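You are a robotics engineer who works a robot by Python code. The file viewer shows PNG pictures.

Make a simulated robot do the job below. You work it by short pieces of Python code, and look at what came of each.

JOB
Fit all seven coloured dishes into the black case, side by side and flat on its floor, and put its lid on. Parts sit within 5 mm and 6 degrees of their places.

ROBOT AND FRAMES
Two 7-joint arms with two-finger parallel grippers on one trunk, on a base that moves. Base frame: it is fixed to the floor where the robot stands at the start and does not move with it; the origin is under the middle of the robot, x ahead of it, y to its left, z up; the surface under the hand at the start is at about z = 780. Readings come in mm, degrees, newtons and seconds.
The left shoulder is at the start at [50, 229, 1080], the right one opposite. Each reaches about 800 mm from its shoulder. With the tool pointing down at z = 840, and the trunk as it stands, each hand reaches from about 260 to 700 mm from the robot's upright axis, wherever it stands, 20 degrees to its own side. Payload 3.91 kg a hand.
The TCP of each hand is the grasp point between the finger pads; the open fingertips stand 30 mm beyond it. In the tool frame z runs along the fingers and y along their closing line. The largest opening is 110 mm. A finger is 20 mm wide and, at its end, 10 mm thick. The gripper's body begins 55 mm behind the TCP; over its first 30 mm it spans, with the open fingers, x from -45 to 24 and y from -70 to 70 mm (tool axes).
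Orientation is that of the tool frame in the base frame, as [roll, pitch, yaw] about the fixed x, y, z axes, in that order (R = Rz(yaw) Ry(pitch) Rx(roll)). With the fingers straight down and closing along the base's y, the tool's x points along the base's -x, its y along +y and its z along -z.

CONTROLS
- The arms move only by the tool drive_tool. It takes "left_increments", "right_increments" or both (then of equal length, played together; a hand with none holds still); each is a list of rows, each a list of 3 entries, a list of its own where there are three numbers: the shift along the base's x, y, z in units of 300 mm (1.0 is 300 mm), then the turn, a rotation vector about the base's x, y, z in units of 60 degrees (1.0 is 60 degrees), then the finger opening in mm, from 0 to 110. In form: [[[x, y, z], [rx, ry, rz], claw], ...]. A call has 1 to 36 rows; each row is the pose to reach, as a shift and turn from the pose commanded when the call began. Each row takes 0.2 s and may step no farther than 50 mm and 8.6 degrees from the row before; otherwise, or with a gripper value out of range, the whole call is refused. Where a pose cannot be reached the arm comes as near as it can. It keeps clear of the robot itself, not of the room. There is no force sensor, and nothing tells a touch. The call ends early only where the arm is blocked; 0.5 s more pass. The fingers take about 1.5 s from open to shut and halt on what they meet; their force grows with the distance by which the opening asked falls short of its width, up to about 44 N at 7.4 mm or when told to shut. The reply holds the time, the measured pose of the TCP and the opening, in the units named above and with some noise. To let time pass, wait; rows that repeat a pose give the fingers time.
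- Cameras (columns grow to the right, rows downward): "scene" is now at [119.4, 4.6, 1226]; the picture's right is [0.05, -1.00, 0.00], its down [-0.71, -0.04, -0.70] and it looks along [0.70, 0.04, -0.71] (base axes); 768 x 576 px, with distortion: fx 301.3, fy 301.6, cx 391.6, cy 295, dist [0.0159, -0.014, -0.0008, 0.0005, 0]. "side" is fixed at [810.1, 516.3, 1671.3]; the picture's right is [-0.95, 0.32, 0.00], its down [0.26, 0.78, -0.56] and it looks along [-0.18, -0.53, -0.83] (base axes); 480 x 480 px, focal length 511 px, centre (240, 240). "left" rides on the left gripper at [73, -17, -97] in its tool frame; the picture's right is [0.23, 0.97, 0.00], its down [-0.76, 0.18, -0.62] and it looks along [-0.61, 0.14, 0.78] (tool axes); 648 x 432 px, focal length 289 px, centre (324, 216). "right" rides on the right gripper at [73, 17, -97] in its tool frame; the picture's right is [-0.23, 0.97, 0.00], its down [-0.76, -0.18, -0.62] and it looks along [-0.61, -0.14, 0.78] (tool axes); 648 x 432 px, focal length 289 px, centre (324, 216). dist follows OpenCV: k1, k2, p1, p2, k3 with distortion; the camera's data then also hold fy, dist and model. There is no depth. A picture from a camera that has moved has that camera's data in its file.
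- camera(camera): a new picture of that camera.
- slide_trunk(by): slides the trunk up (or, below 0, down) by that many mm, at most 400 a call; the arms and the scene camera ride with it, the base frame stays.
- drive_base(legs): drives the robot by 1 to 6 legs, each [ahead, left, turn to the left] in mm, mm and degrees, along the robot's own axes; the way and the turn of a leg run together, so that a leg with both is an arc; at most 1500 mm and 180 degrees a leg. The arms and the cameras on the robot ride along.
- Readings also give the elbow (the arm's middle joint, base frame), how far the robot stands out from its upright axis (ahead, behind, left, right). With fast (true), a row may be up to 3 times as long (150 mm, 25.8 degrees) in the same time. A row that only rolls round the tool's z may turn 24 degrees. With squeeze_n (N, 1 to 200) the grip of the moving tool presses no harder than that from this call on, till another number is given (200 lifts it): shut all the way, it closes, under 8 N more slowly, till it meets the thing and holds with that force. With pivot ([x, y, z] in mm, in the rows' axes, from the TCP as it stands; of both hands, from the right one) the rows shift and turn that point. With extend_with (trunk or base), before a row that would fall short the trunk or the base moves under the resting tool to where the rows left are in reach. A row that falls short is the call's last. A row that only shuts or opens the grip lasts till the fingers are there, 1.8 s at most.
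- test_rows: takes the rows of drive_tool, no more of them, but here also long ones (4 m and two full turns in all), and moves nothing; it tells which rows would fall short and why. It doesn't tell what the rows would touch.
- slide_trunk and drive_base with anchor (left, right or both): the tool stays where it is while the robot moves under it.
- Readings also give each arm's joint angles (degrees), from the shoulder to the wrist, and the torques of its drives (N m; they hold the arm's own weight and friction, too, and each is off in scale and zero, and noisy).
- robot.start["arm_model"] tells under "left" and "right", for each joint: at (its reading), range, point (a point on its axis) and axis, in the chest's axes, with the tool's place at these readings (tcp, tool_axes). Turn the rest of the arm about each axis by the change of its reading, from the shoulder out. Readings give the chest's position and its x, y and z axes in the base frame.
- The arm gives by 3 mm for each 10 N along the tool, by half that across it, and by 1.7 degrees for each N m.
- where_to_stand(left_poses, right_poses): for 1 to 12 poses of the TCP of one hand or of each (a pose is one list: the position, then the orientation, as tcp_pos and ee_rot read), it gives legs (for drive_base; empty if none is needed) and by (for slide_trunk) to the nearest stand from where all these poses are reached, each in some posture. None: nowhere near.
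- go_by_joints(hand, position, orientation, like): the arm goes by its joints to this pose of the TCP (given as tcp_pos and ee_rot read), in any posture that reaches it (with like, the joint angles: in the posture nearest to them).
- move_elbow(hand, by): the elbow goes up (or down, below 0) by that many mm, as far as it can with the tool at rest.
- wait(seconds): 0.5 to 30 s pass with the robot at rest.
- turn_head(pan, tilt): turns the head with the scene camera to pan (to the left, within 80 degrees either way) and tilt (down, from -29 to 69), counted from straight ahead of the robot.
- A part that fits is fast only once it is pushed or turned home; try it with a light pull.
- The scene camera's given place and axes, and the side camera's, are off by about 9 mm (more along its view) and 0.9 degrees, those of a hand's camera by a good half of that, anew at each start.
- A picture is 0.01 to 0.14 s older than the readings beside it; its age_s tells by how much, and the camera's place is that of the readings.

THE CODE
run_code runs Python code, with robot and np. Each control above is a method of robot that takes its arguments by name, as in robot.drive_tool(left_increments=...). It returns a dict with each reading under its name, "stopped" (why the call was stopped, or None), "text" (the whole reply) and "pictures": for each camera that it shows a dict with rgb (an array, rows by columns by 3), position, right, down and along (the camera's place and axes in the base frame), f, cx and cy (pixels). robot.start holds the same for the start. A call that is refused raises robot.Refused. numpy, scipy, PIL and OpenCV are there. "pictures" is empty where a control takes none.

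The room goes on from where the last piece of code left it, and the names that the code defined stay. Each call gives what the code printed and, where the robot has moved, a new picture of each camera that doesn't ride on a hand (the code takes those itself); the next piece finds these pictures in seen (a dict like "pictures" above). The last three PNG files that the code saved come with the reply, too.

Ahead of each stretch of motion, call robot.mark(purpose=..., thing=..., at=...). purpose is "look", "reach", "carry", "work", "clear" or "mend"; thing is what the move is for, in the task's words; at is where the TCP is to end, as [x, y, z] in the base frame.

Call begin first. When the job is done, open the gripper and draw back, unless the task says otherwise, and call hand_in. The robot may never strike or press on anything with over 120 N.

Request:
begin()

```text
The code runs in /workdir/runs/start0.
clock: 0.0
left_tcp_pos: [507.1, 244.9, 1114.1]
left_ee_rot: [179.9, 0.0, -180.0]
left_gripper_width: 109.8
left_joint angles: [110.6, 38.1, -80.7, 74.7, -79.1, 115.2, -139.6]
left_joint torques: [15.15, -2.37, 5.92, -0.41, 0.13, -0.01, -0.04]
left_elbow: [290.7, 407.2, 1171.6]
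right_tcp_pos: [509.6, -227.6, 1031.1]
right_ee_rot: [179.9, 0.0, -180.0]
right_gripper_width: 109.9
right_joint angles: [91.4, 38.4, -65.7, 83.9, -91.7, 115.2, -134.6]
right_joint torques: [16.93, 0.5, 6.55, 0.85, 0.13, 0.0, 0.01]
right_elbow: [305.8, -405.1, 1093.2]
trunk travel left (down, up): [-300.0, 203.0]
robot x, y, heading: [-1.3, -0.7, 0.1]
stands out: [557.0, 295.0, 471.0, 480.0]
chest position: [-0.6, -0.1, 1080.0]
chest axes: [[1.0, 0.0, 0.0], [0.0, 1.0, 0.0], [0.0, 0.0, 1.0]]
head pan, tilt: [2.9, 45.2]
at 0 s; pictures: scene, side
```

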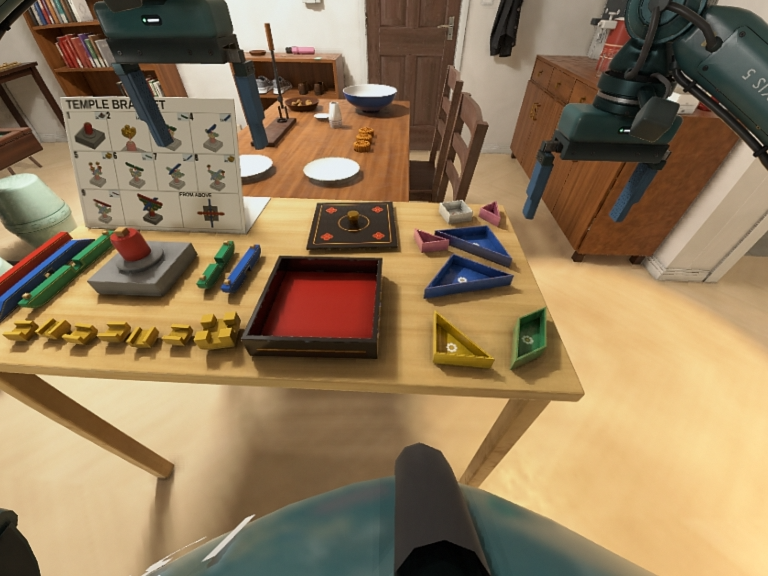

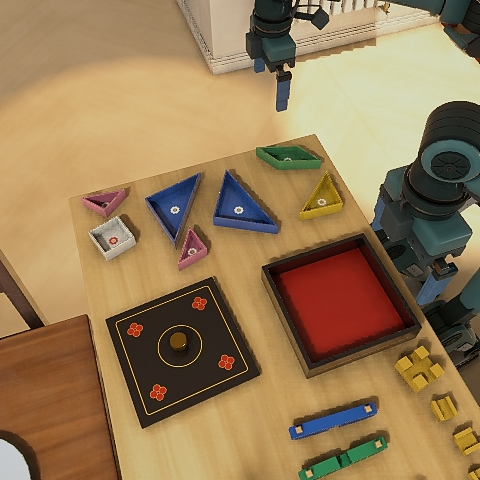

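```python
import os, json, cv2
from PIL import Image
print(os.getcwd())
print(robot.start.keys())
P={}
for c in ['scene','side','left','right']:
    r=robot.camera(camera=c)
    p=r['pictures'][c]; P[c]=p
    print(c,{k:v for k,v in p.items() if k!='rgb'},p['rgb'].shape)
    Image.fromarray(p['rgb']).save(f'{c}0.png')
print(r['text'])
print(robot.start['arm_model'])
def zoom(img,box,s,name):
    x0,y0,x1,y1=box
    im=cv2.resize(img[y0:y1,x0:x1],None,fx=s,fy=s,interpolation=cv2.INTER_CUBIC)
    Image.fromarray(im).save(name)
zoom(P['scene']['rgb'],(230,180,590,400),4,'a.png')
Image.fromarray(P['left']['rgb']).save('left0.png')
Image.fromarray(P['right']['rgb']).save('right0.png')
```

```text
/workdir/runs/start0
dict_keys(['stopped', 'text', 'clock', 'left_tcp_pos', 'left_ee_rot', 'left_gripper_width', 'left_joint angles', 'left_joint torques', 'left_elbow', 'right_tcp_pos', 'right_ee_rot', 'right_gripper_width', 'right_joint angles', 'right_joint torques', 'right_elbow', 'trunk travel left (down, up)', 'robot x, y, heading', 'stands out', 'chest position', 'chest axes', 'head pan, tilt', 'pictures', 'arm_model'])
scene {'position': array([ 119.4,    4.6, 1226. ]), 'right': array([ 0.0509, -0.9987,  0.    ]), 'down': array([-0.7083, -0.0361, -0.705 ]), 'along': array([ 0.7041,  0.0359, -0.7092]), 'f': 301.3, 'cx': 391.6, 'cy': 295.0, 'fy': 301.6, 'dist': array([ 0.0159, -0.014 , -0.0008,  0.0005,  0.    ]), 'model': 'radial', 'age_s': 0.039} (576, 768, 3)
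side {'position': array([ 810.1,  516.3, 1671.3]), 'right': array([-0.9472,  0.3206,  0.    ]), 'down': array([ 0.2649,  0.7828, -0.5631]), 'along': array([-0.1805, -0.5334, -0.8264]), 'f': 511.4, 'cx': 240.0, 'cy': 240.0, 'age_s': 0.055} (480, 480, 3)
left {'position': array([ 433.7,  227.8, 1211.6]), 'right': array([-2.285e-01,  9.735e-01,  9.000e-04]), 'down': array([0.762 , 0.1783, 0.6226]), 'along': array([ 0.606 ,  0.1429, -0.7825]), 'f': 288.6, 'cx': 324.0, 'cy': 216.0, 'age_s': 0.027} (432, 648, 3)
right {'position': array([ 435.9, -208.4, 1129.9]), 'right': array([ 2.273e-01,  9.738e-01, -7.000e-04]), 'down': array([ 0.7614, -0.1773,  0.6237]), 'along': array([ 0.6072, -0.1423, -0.7817]), 'f': 288.6, 'cx': 324.0, 'cy': 216.0, 'age_s': 0.053} (432, 648, 3)
taken
{'left': {'at': [110.61, 38.15, -80.74, 74.73, -79.09, 115.16, -139.59], 'range': [[-66.0, 170.0], [-23.0, 147.0], [-147.0, 147.0], [2.0, 144.0], [-164.0, 164.0], [-115.0, 115.0], [-172.0, 172.0]], 'point': [[50.0, 164.6, 0.0], [50.0, 229.0, 0.0], [118.5, 286.4, 25.8], [288.5, 404.9, 93.1], [366.2, 364.7, 137.4], [506.9, 245.1, 224.1], [506.8, 245.1, 169.1]], 'axis': [[0.0, -1.0, 0.0], [-0.3521, 0.0, 0.936], [-0.7361, -0.6177, -0.2769], [0.4405, -0.1266, -0.8888], [-0.6897, 0.5861, -0.4253], [0.6477, 0.7619, -0.0005], [0.0002, 0.0004, 1.0]], 'slides': [False, False, False, False, False, False, False], 'tcp': [506.8, 245.0, 34.1], 'tool_axes': [[-1.0, -0.0006, 0.0002], [-0.0006, 1.0, -0.0004], [-0.0002, -0.0004, -1.0]]}, 'right': {'at': [91.41, 38.38, -65.7, 83.89, -91.65, 115.15, -134.62], 'range': [[-66.0, 170.0], [-23.0, 147.0], [-147.0, 147.0], [2.0, 144.0], [-164.0, 164.0], [-115.0, 115.0], [-172.0, 172.0]], 'point': [[50.0, -164.6, 0.0], [50.0, -229.0, 0.0], [122.9, -286.7, 1.8], [304.0, -407.2, 14.5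], [379.5, -359.2, 54.8], [509.2, -227.8, 141.5], [509.2, -227.8, 86.5]], 'axis': [[0.0, -1.0, 0.0], [0.0247, 0.0, -0.9997], [0.7836, -0.6209, 0.0193], [-0.2779, -0.3226, 0.9048], [0.6358, 0.6443, 0.425], [-0.7118, 0.7024, -0.0001], [0.0001, 0.0, -1.0]], 'slides': [False, False, False, False, False, False, False], 'tcp': [509.2, -227.8, -48.5], 'tool_axes': [[-1.0, 0.0, -0.0001], [0.0, 1.0, 0.0], [0.0001, 0.0, -1.0]]}}
at 0 s; pictures: a.png, left0.png, right0.png
```

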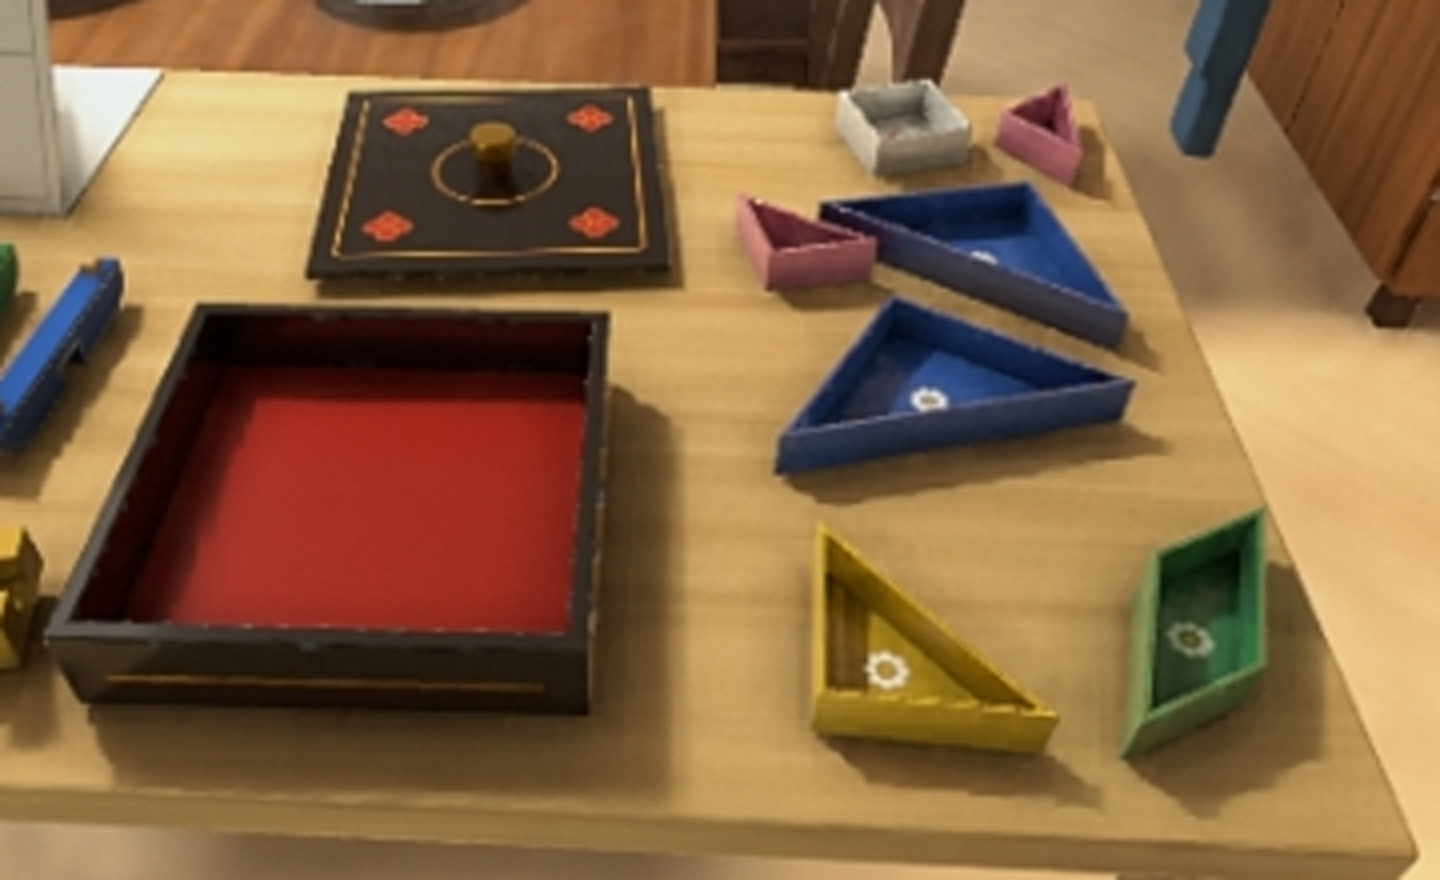

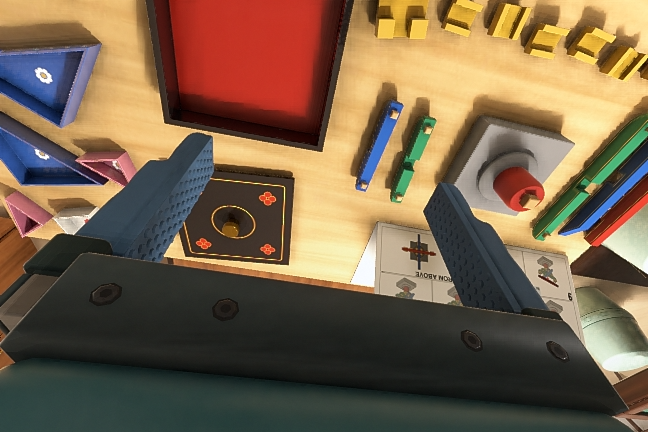

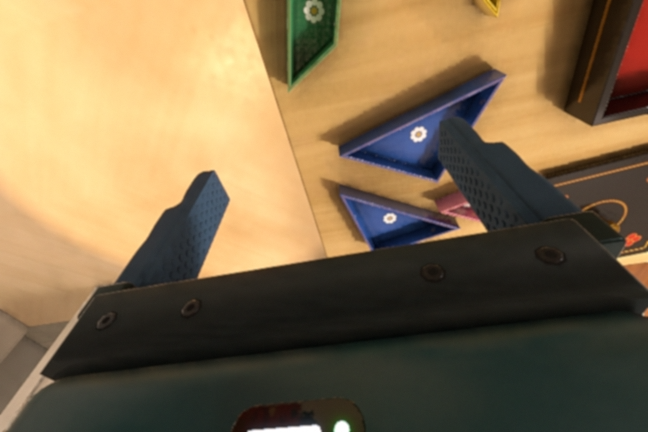

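```python
def grab(c,n=4):
    ims=[];ps=[]
    for i in range(n):
        p=robot.camera(camera=c)['pictures'][c]; ims.append(p['rgb'].astype(np.float32)); ps.append(p)
    p=dict(ps[-1]); p['rgb']=np.clip(np.mean(ims,0)+.5,0,255).astype(np.uint8)
    for k in ['position','right','down','along']: p[k]=np.mean([q[k] for q in ps],0)
    p['name']=c
    return p
P0={c:grab(c,6) for c in ['scene','side','left','right']}
def zoomg(img,box,s,name,gam=1.0,step=10):
    x0,y0,x1,y1=box
    im=img[y0:y1,x0:x1]
    if gam!=1: im=(255*(im/255.)**gam).astype(np.uint8)
    im=cv2.resize(im,None,fx=s,fy=s,interpolation=cv2.INTER_CUBIC)
    im=np.ascontiguousarray(im)
    for x in range((x0//step+1)*step,x1,step):
        X=int((x-x0+.5)*s); cv2.line(im,(X,0),(X,8),(255,255,255),1); 
        if x%(2*step)==0: cv2.putText(im,str(x),(X-12,20),cv2.FONT_HERSHEY_SIMPLEX,.4,(255,255,255),1)
    for y in range((y0//step+1)*step,y1,step):
        Y=int((y-y0+.5)*s); cv2.line(im,(0,Y),(8,Y),(255,255,255),1)
        if y%(2*step)==0: cv2.putText(im,str(y),(10,Y+4),cv2.FONT_HERSHEY_SIMPLEX,.4,(255,255,255),1)
    Image.fromarray(im).save(name)
zoomg(P0['side']['rgb'],(70,130,360,290),5,'a.png',.8)
zoomg(P0['side']['rgb'],(90,220,440,440),4,'b.png',.7)
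zoomg(P0['scene']['rgb'],(400,190,560,380),6,'c.png',.8)
```

```text
at 0 s; pictures: a.png, b.png, c.png
```

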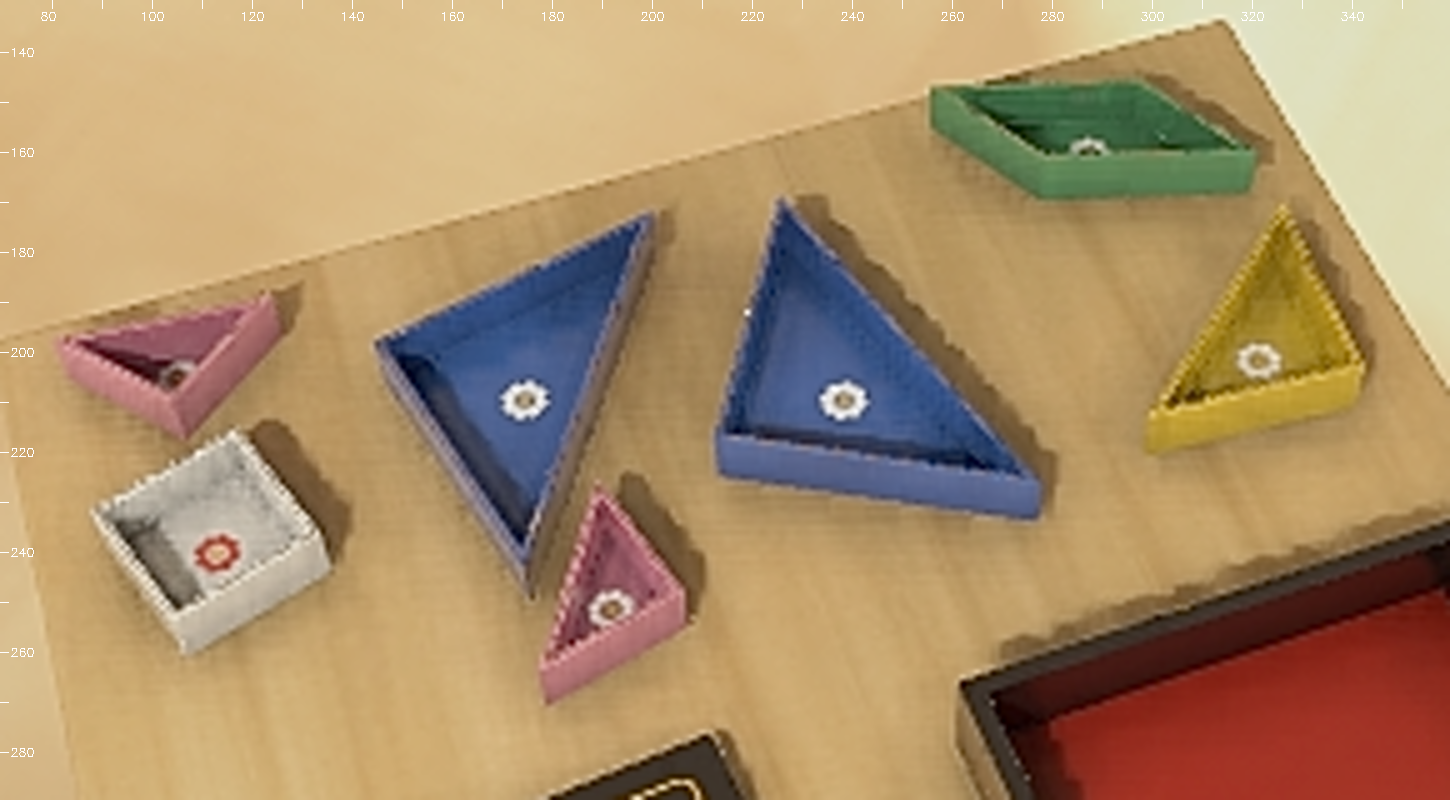

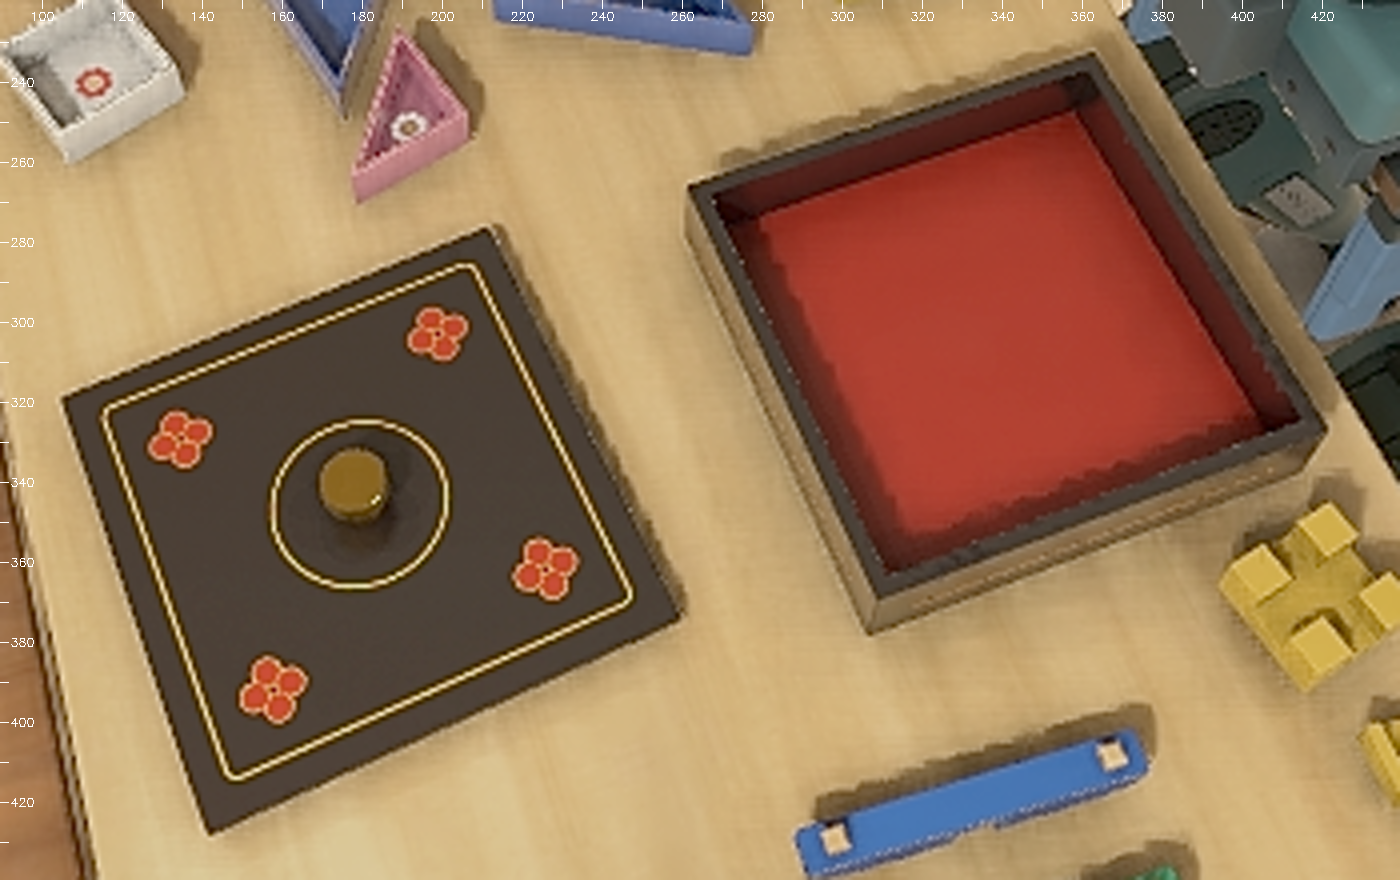

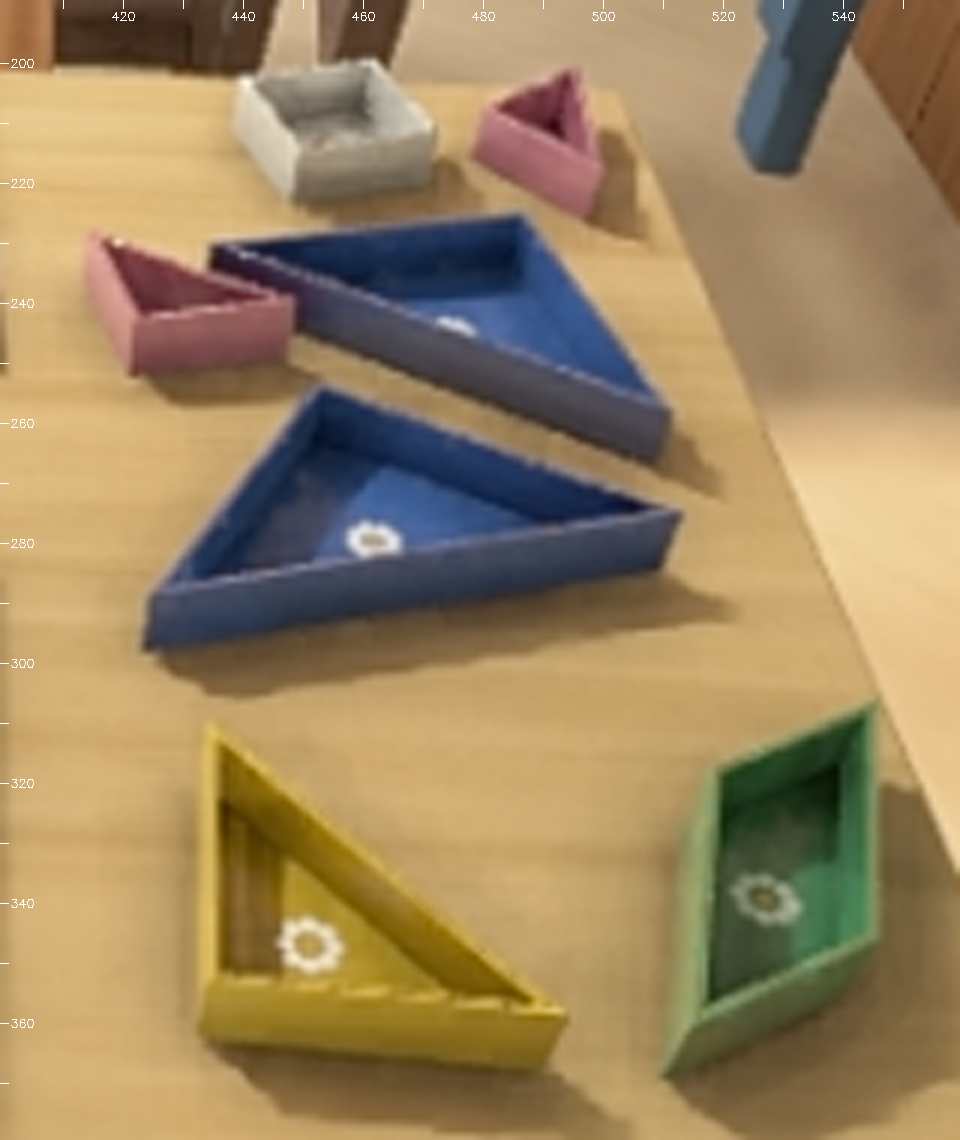

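```python
zoomg(P0['scene']['rgb'],(230,190,410,370),6,'a.png',.65)
zoomg(P0['left']['rgb'],(0,0,360,280),4,'b.png',.7)
zoomg(P0['right']['rgb'],(270,0,648,270),4,'c.png',.7)
```

```text
at 0 s; pictures: a.png, b.png, c.png
```

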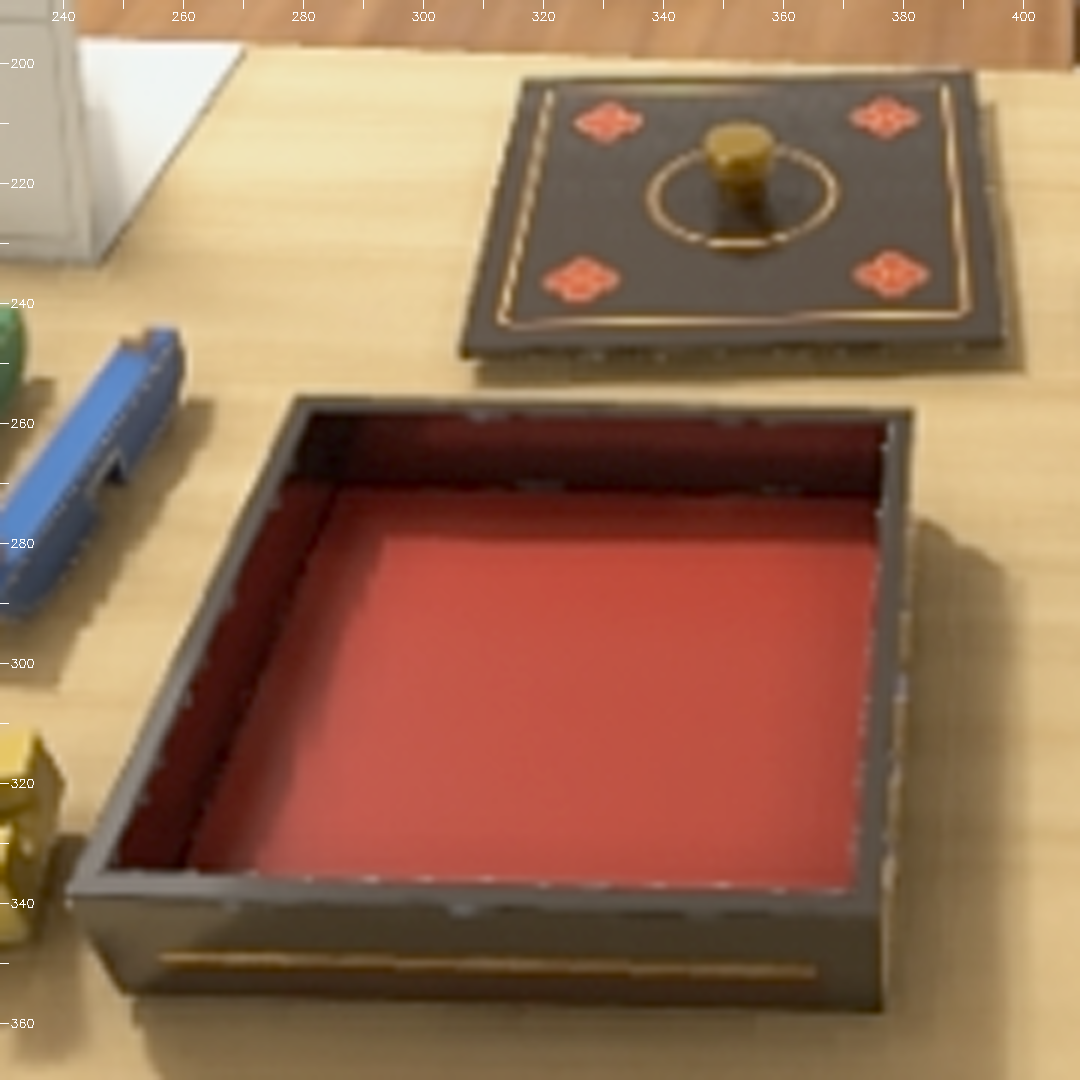

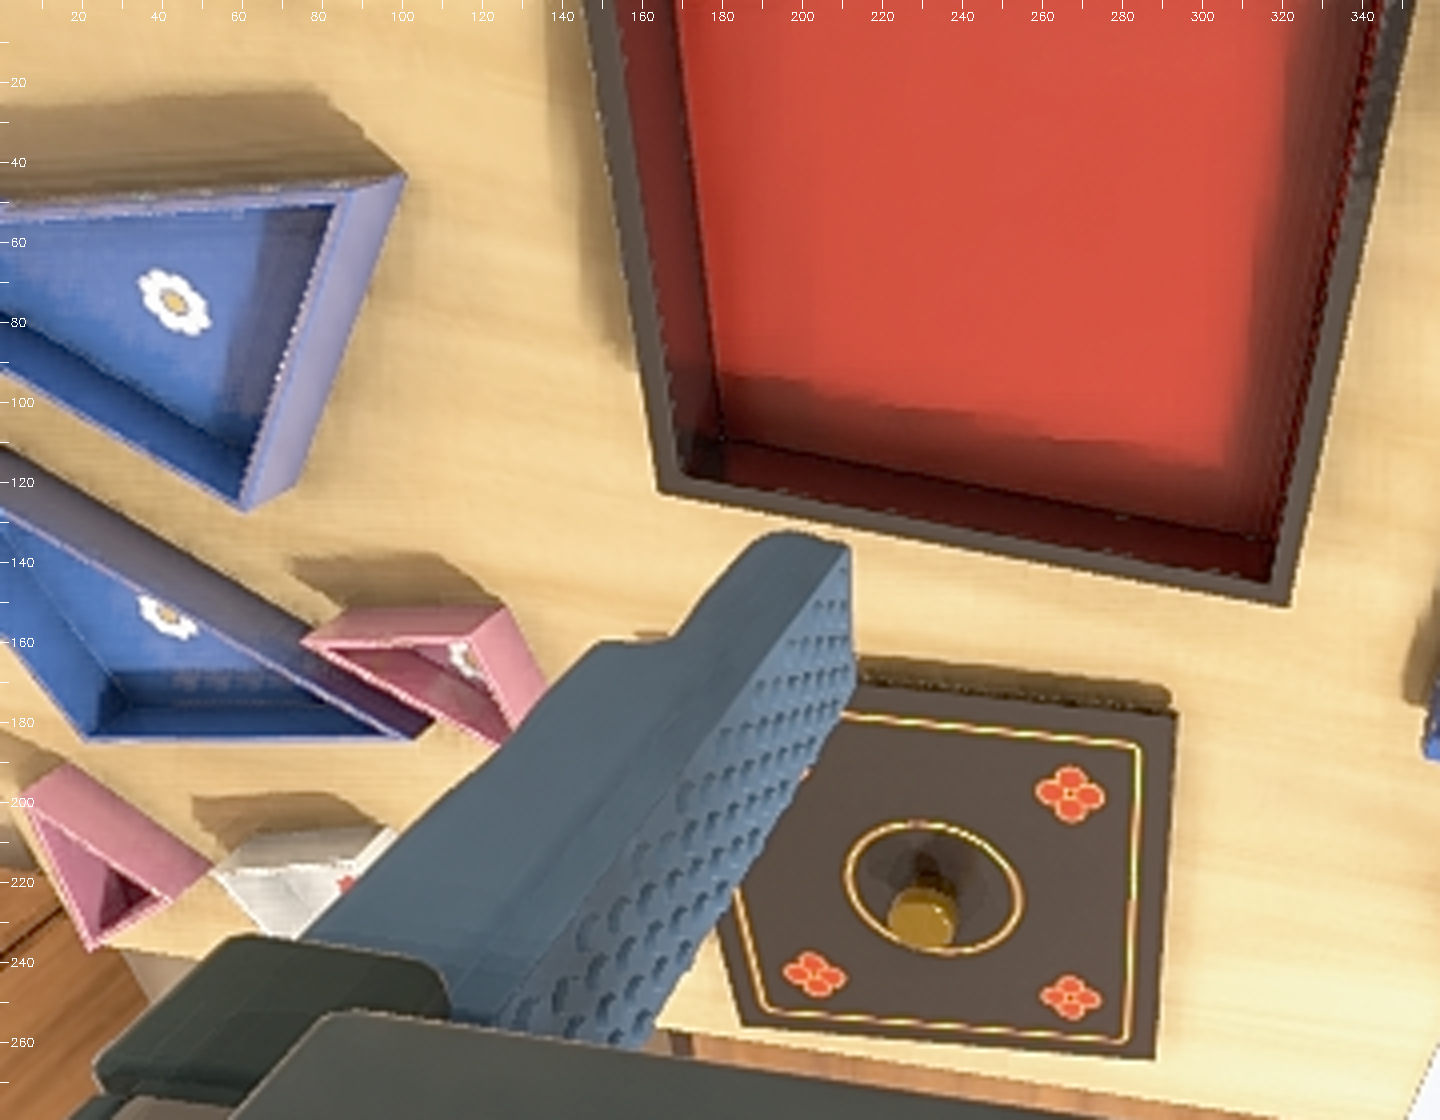

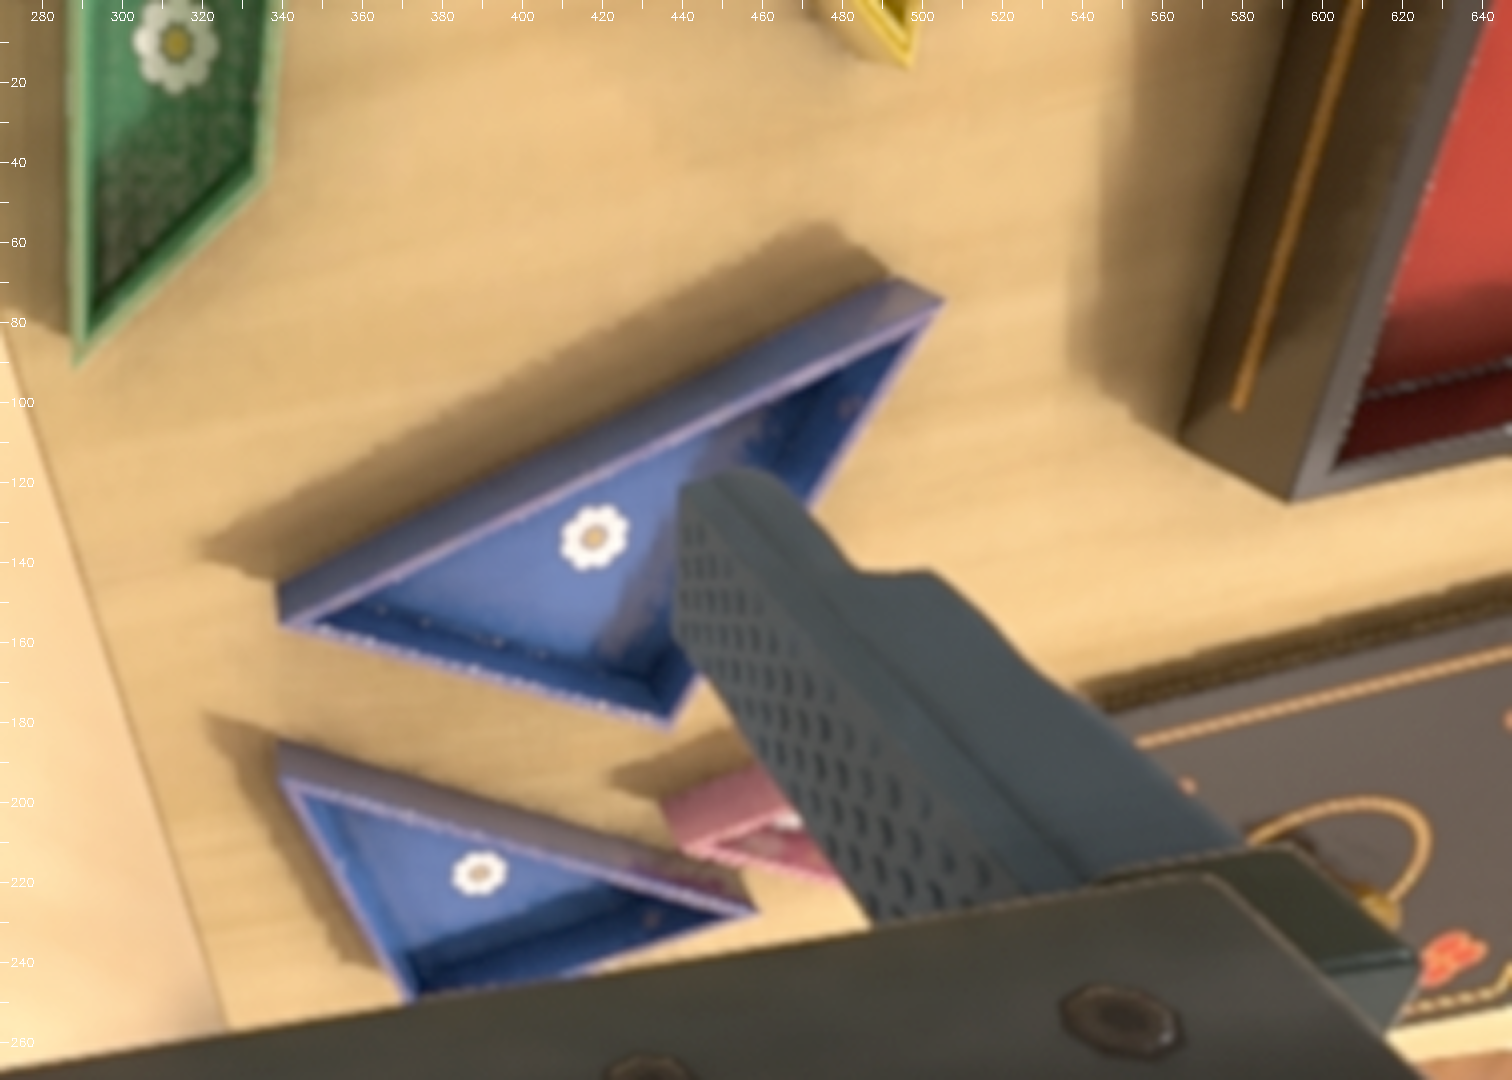

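```python
from scipy.optimize import least_squares
from scipy.spatial.transform import Rotation as Rot
def camRt(p,d=None):
    R=np.array([p['right'],p['down'],p['along']]); U,_,Vt=np.linalg.svd(R); R=U@Vt
    t=np.array(p['position'],float)
    if d is not None:
        t=t+R.T@d[:3]; R=Rot.from_rotvec(np.radians(d[3:6])).as_matrix()@R
    return R,t
def proj(p,X,d=None):
    R,t=camRt(p,d); Y=(np.atleast_2d(X)-t)@R.T
    x=Y[:,0]/Y[:,2]; y=Y[:,1]/Y[:,2]
    if 'dist' in p:
        k1,k2,p1,p2,k3=p['dist']; r2=x*x+y*y; g=1+k1*r2+k2*r2**2+k3*r2**3
        x,y=x*g+2*p1*x*y+p2*(r2+2*x*x), y*g+p1*(r2+2*y*y)+2*p2*x*y
    return np.c_[p['f']*x+p['cx'],p.get('fy',p['f'])*y+p['cy']]
def back(p,uv,z,d=None):
    R,t=camRt(p,d); uv=np.atleast_2d(np.array(uv,float))
    K=np.array([[p['f'],0,p['cx']],[0,p.get('fy',p['f']),p['cy']],[0,0,1]])
    n=cv2.undistortPoints(uv.reshape(-1,1,2),K,np.array(p.get('dist',np.zeros(5)))).reshape(-1,2)
    r=np.c_[n,np.ones(len(n))]@R
    return t+r*((z-t[2])/r[:,2])[:,None]
obs=[]
def add(c,o,s,D):
    for k,v in D.items(): obs.append((c,k,np.array(o)+np.array(v)/s))
add('side',(70,130),5,{'P2a.t':(56,340),'P2b.t':(272,293),'P2r.t':(178,402),'P2r.b':(186,439),
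'W1.t':(92,513),'W2.t':(235,430),'W3.t':(322,533),'W4.t':(178,620),'W4.b':(186,657),'W3.b':(331,568),
'B2r.t':(374,344),'B2a.t':(654,211),'B2b.t':(524,567),'B2b.b':(529,600),
'P1a.t':(598,482),'P1r.t':(685,590),'P1b.t':(541,668),'P1b.b':(546,703),'P1r.b':(687,620),
'B1a.t':(782,198),'B1r.t':(715,432),'B1b.t':(1041,482),'B1r.b':(718,473),'B1b.b':(1039,519),
'G1.t':(931,87),'G2.t':(1141,82),'G3.t':(1257,150),'G4.t':(1040,155),'G4.b':(1040,198),'G3.b':(1252,190),'G1.b':(932,127),
'Ya.t':(1284,204),'Yr.t':(1364,365),'Yb.t':(1147,414),'Yb.b':(1148,452),'Yr.b':(1358,402)})
add('side',(90,220),4,{'C1.c':(686,187),'C2.c':(1093,53),'C3.c':(1328,429),'C4.c':(877,597),'C4.b':(869,635),
'I1.c':(711,197),'I2.c':(1085,72),'I3.c':(1298,423),'I4.c':(888,574),
'L1.l':(62,400),'L2.l':(491,227),'L3.l':(681,614),'L4.l':(209,833),'F1.l':(180,439),'F2.l':(437,334),'F3.l':(545,569),'F4.l':(273,689),'K.k':(353,481)})
add('scene',(400,190),6,{'W4.t':(238,78),'W1.t':(376,60),'W2.t':(437,130),'W3.t':(299,152),'W3.b':(295,201),'W2.b':(432,180),
'P2a.t':(577,67),'P2r.t':(482,113),'P2b.t':(601,165),'P2b.b':(587,217),'P2r.b':(474,157),
'B2b.t':(209,245),'B2r.t':(524,214),'B2a.t':(672,408),'B2a.b':(657,463),
'P1b.t':(89,231),'P1r.t':(134,318),'P1a.t':(296,296),'P1r.b':(132,375),'P1a.b':(291,358),
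'B1r.t':(321,385),'B1b.t':(147,596),'B1a.t':(683,512),'B1b.b':(143,652),'B1a.b':(663,568),
'Yb.t':(209,724),'Yr.t':(203,980),'Ya.t':(568,1014),'Yr.b':(200,1038),'Ya.b':(546,1069),
'G1.t':(877,702),'G4.t':(714,770),'G3.t':(692,1020),'G2.t':(878,937),'G3.b':(664,1078)})
add('scene',(230,190),6,{'C4.c':(296,396),'C1.c':(914,410),'C2.c':(881,912),'C3.c':(67,892),'C3.b':(126,993),'C2.b':(884,1011),
'L4.l':(523,74),'L1.l':(973,70),'L2.l':(1004,340),'L3.l':(460,348),'F4.l':(608,122),'F1.l':(884,117),'F2.l':(891,273),'F3.l':(581,279),'K.k':(740,137)})
add('left',(0,0),4,{'C1.c':(659,491),'C4.c':(1290,607),'I1.c':(680,474),'I4.c':(1272,583),'I1.f':(722,437),'B1r.t':(244,513),'B1r.b':(295,487),'B1b.b':(407,175),
'B2r.t':(84,742),'B2b.t':(413,740),'P1a.t':(300,641),'P1r.b':(505,605),'P2a.t':(91,950),'P2r.t':(172,902),'L3.l':(1178,714),'L4.l':(1155,1058),'L1.l':(745,1024),'F3.l':(1070,794),'F4.l':(1070,997),'F1.l':(814,974)})
add('right',(270,0),4,{'B1b.t':(946,301),'B1a.t':(279,626),'B1r.t':(671,730),'B1b.b':(897,277),'B1a.b':(276,585),'B2a.t':(279,776),'B2b.t':(761,912),'B2a.b':(279,741),'G1.t':(75,370),'G4.t':(266,185),'Yb.t':(912,68),'C1.c':(1289,504),'C1.b':(1180,441)})
names=sorted({k.split('.')[0] for _,k,_ in obs}); lv=['b','t','c','l','k','f']; z0=[780,805,820,790,820,785]
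cams=['scene','side','left','right']
xy0=[]
for n in names:
    c,k,uv=[o for o in obs if o[1].split('.')[0]==n][0]
    xy0.append(back(P0[c],uv,z0[lv.index(k.split('.')[1])])[0,:2])
x0=np.r_[np.zeros(24),z0,np.ravel(xy0)]
sig={'scene':[5,5,8,.55,.55,.55],'side':[5,5,8,.55,.55,.55],'left':[3,3,4,.3,.3,.3],'right':[3,3,4,.3,.3,.3]}
def res(x):
    D={c:x[6*i:6*i+6] for i,c in enumerate(cams)}; z=dict(zip(lv,x[24:30])); xy=dict(zip(names,x[30:].reshape(-1,2)))
    r=[]
    for c,k,uv in obs:
        n,l=k.split('.'); r+=list((proj(P0[c],np.r_[xy[n],z[l]],D[c])[0]-uv)/.5)
    for c in cams: r+=list(D[c]/sig[c])
    r.append((z['b']-780)/3)
    return np.array(r)
s=least_squares(res,x0,loss='soft_l1'); x=s.x
np.set_printoptions(precision=2,suppress=True,linewidth=160)
D0={c:x[6*i:6*i+6] for i,c in enumerate(cams)}; Z=dict(zip(lv,x[24:30])); XY=dict(zip(names,x[30:].reshape(-1,2)))
print(D0,Z); print(np.sqrt(np.mean(res(x)**2)))
for n in names: print(n,XY[n])
for g in [['B1r','B1a','B1b'],['B2r','B2a','B2b'],['Yr','Ya','Yb'],['P1r','P1a','P1b'],['P2r','P2a','P2b'],['W1','W2','W3','W4'],['G1','G2','G3','G4'],['C1','C2','C3','C4'],['I1','I2','I3','I4'],['L1','L2','L3','L4']]:
    V=np.array([XY[n] for n in g]); E=np.roll(V,-1,0)-V
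    print(g,V.mean(0),np.linalg.norm(E,axis=1),np.degrees(np.arctan2(E[:,1],E[:,0])))
```

```text
{'scene': array([-3.98,  1.72,  3.83, -0.12, -0.45,  0.33]), 'side': array([ 0.13,  4.67,  1.72,  0.32,  0.89, -0.53]), 'left': array([-0.42, -1.2 , -1.31,  0.31,  0.23, -0.25]), 'right': array([-1.04,  2.48, -0.48,  0.81, -0.37,  0.12])} {'b': np.float64(780.3918585070481), 't': np.float64(806.3978129823489), 'c': np.float64(826.8729729902603), 'l': np.float64(792.012231586927), 'k': np.float64(819.3262418280308), 'f': np.float64(791.1230914088874)}
0.7021310112889868
B1a [ 608.09 -227.3 ]
B1b [555.32 -40.46]
B1r [ 675.65 -107.67]
B2a [ 665.99 -237.73]
B2b [767.5  -71.94]
B2r [ 798.89 -205.3 ]
C1 [623.33  49.31]
C2 [407.25  43.02]
C3 [401.01 260.19]
C4 [617.71 266.88]
F1 [885.1   81.18]
F2 [757.59  68.51]
F3 [744.51 195.82]
F4 [871.86 208.84]
G1 [ 521.5 -266.9]
G2 [ 429.84 -238.66]
G3 [ 397.72 -180.19]
G4 [ 490.04 -208.42]
I1 [615.56  56.9 ]
I2 [416.7   52.91]
I3 [411.55 253.5 ]
I4 [609.94 258.74]
K [814.63 139.18]
L1 [933.06  43.63]
L2 [715.74  20.34]
L3 [693.9  235.05]
L4 [910.84 258.46]
P1a [ 727.62 -103.63]
P1b [773.85 -21.86]
P1r [710.04 -39.12]
P2a [ 929.77 -251.85]
P2b [ 836.74 -245.6 ]
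P2r [ 887.03 -202.02]
W1 [ 929.45 -156.95]
W2 [ 865.45 -178.91]
W3 [ 842.42 -114.98]
W4 [906.7  -91.74]
Ya [ 398.99 -147.76]
Yb [499.97 -56.96]
Yr [403.77 -51.88]
['B1r', 'B1a', 'B1b'] [ 613.02 -125.14] [137.39 194.14 137.83] [-119.46  105.77  -29.18]
['B2r', 'B2a', 'B2b'] [ 744.13 -171.66] [136.79 194.4  137.01] [-166.29   58.52  -76.76]
['Yr', 'Ya', 'Yb'] [434.24 -85.53] [ 96.   135.79  96.33] [-92.85  41.96 176.97]
['P1r', 'P1a', 'P1b'] [737.17 -54.87] [66.86 93.93 66.11] [ -74.75   60.52 -164.86]
['P2r', 'P2a', 'P2b'] [ 884.51 -233.16] [65.65 93.24 66.55] [-49.38 176.16  40.91]
['W1', 'W2', 'W3', 'W4'] [ 886.01 -135.65] [67.66 67.95 68.35 69.07] [-161.06  109.81   19.88  -70.77]
['G1', 'G2', 'G3', 'G4'] [ 459.77 -223.54] [95.91 66.71 96.55 66.4 ] [162.88 118.78 -17.   -61.73]
['C1', 'C2', 'C3', 'C4'] [512.33 154.85] [216.17 217.26 216.8  217.64] [-178.33   91.65    1.77  -88.52]
['I1', 'I2', 'I3', 'I4'] [513.44 155.51] [198.91 200.66 198.45 201.92] [-178.85   91.47    1.51  -88.4 ]
['L1', 'L2', 'L3', 'L4'] [813.39 139.37] [218.57 215.82 218.2  215.98] [-173.88   95.81    6.16  -84.09]
at 0 s; pictures: none, as the robot has not moved
```

```python
print('table near right',back(P0['scene'],[[584,394],[0,367],[300,383],[503,204],[270,197]],780,D0['scene']))
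print('side',back(P0['side'],[[314.5,133.5],[70,197],[420,325],[113,440]],780,D0['side']))
print('legs',back(P0['scene'],[[165,476],[468,487]],0,D0['scene']))
for poses in [[[885,-233,825,180,0,180]],[[885,-233,825,180,0,180],[886,-135,825,180,0,180],[512,155,835,180,0,180],[580,220,835,180,0,180]],[[434,-85,825,180,0,180],[460,-223,825,180,0,180],[613,-125,825,180,0,180],[512,155,835,180,0,180]],[[580,220,835,180,0,180]],[[814,139,835,180,0,180]]]:
    try:
        r=robot.where_to_stand(right_poses=poses); print(r['text'])
    except Exception as e: print(e)
print(robot.where_to_stand(left_poses=[[814,139,835,180,0,180],[512,155,870,180,0,180]])['text'])
zoomg(P0['scene']['rgb'],(80,0,290,170),6,'a.png',.6)
zoomg(P0['side']['rgb'],(230,0,480,400),3,'b.png',.7)
zoomg(P0['scene']['rgb'],(500,60,700,240),6,'c.png',.6)
```

```text
table near right [[ 360.64 -285.29  780.  ]
 [ 352.02  672.76  780.  ]
 [ 354.67  162.6   780.  ]
 [ 962.35 -285.37  780.  ]
 [ 958.17  414.66  780.  ]]
side [[ 365.18 -287.18  780.  ]
 [ 956.59 -287.67  780.  ]
 [ 378.87  240.69  780.  ]
 [ 962.59  257.85  780.  ]]
legs [[ 383.34  817.52    0.  ]
 [ 406.8  -256.71    0.  ]]
legs: [[675.0, -525.0, 0.0], [0.0, 0.0, 30.0]]
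by: 0.0
legs: [[150.0, 0.0, 0.0], [0.0, 0.0, 60.0]]
by: -100.0
legs: [[150.0, 75.0, 0.0]]
by: 0.0
legs: [[150.0, 150.0, 0.0]]
by: 0.0
legs: [[150.0, 0.0, 0.0], [0.0, 0.0, 60.0]]
by: -100.0
legs: [[150.0, 75.0, 0.0], [0.0, 0.0, -30.0]]
by: -100.0
at 0 s; pictures: scene, side, a.png, b.png, c.png
```

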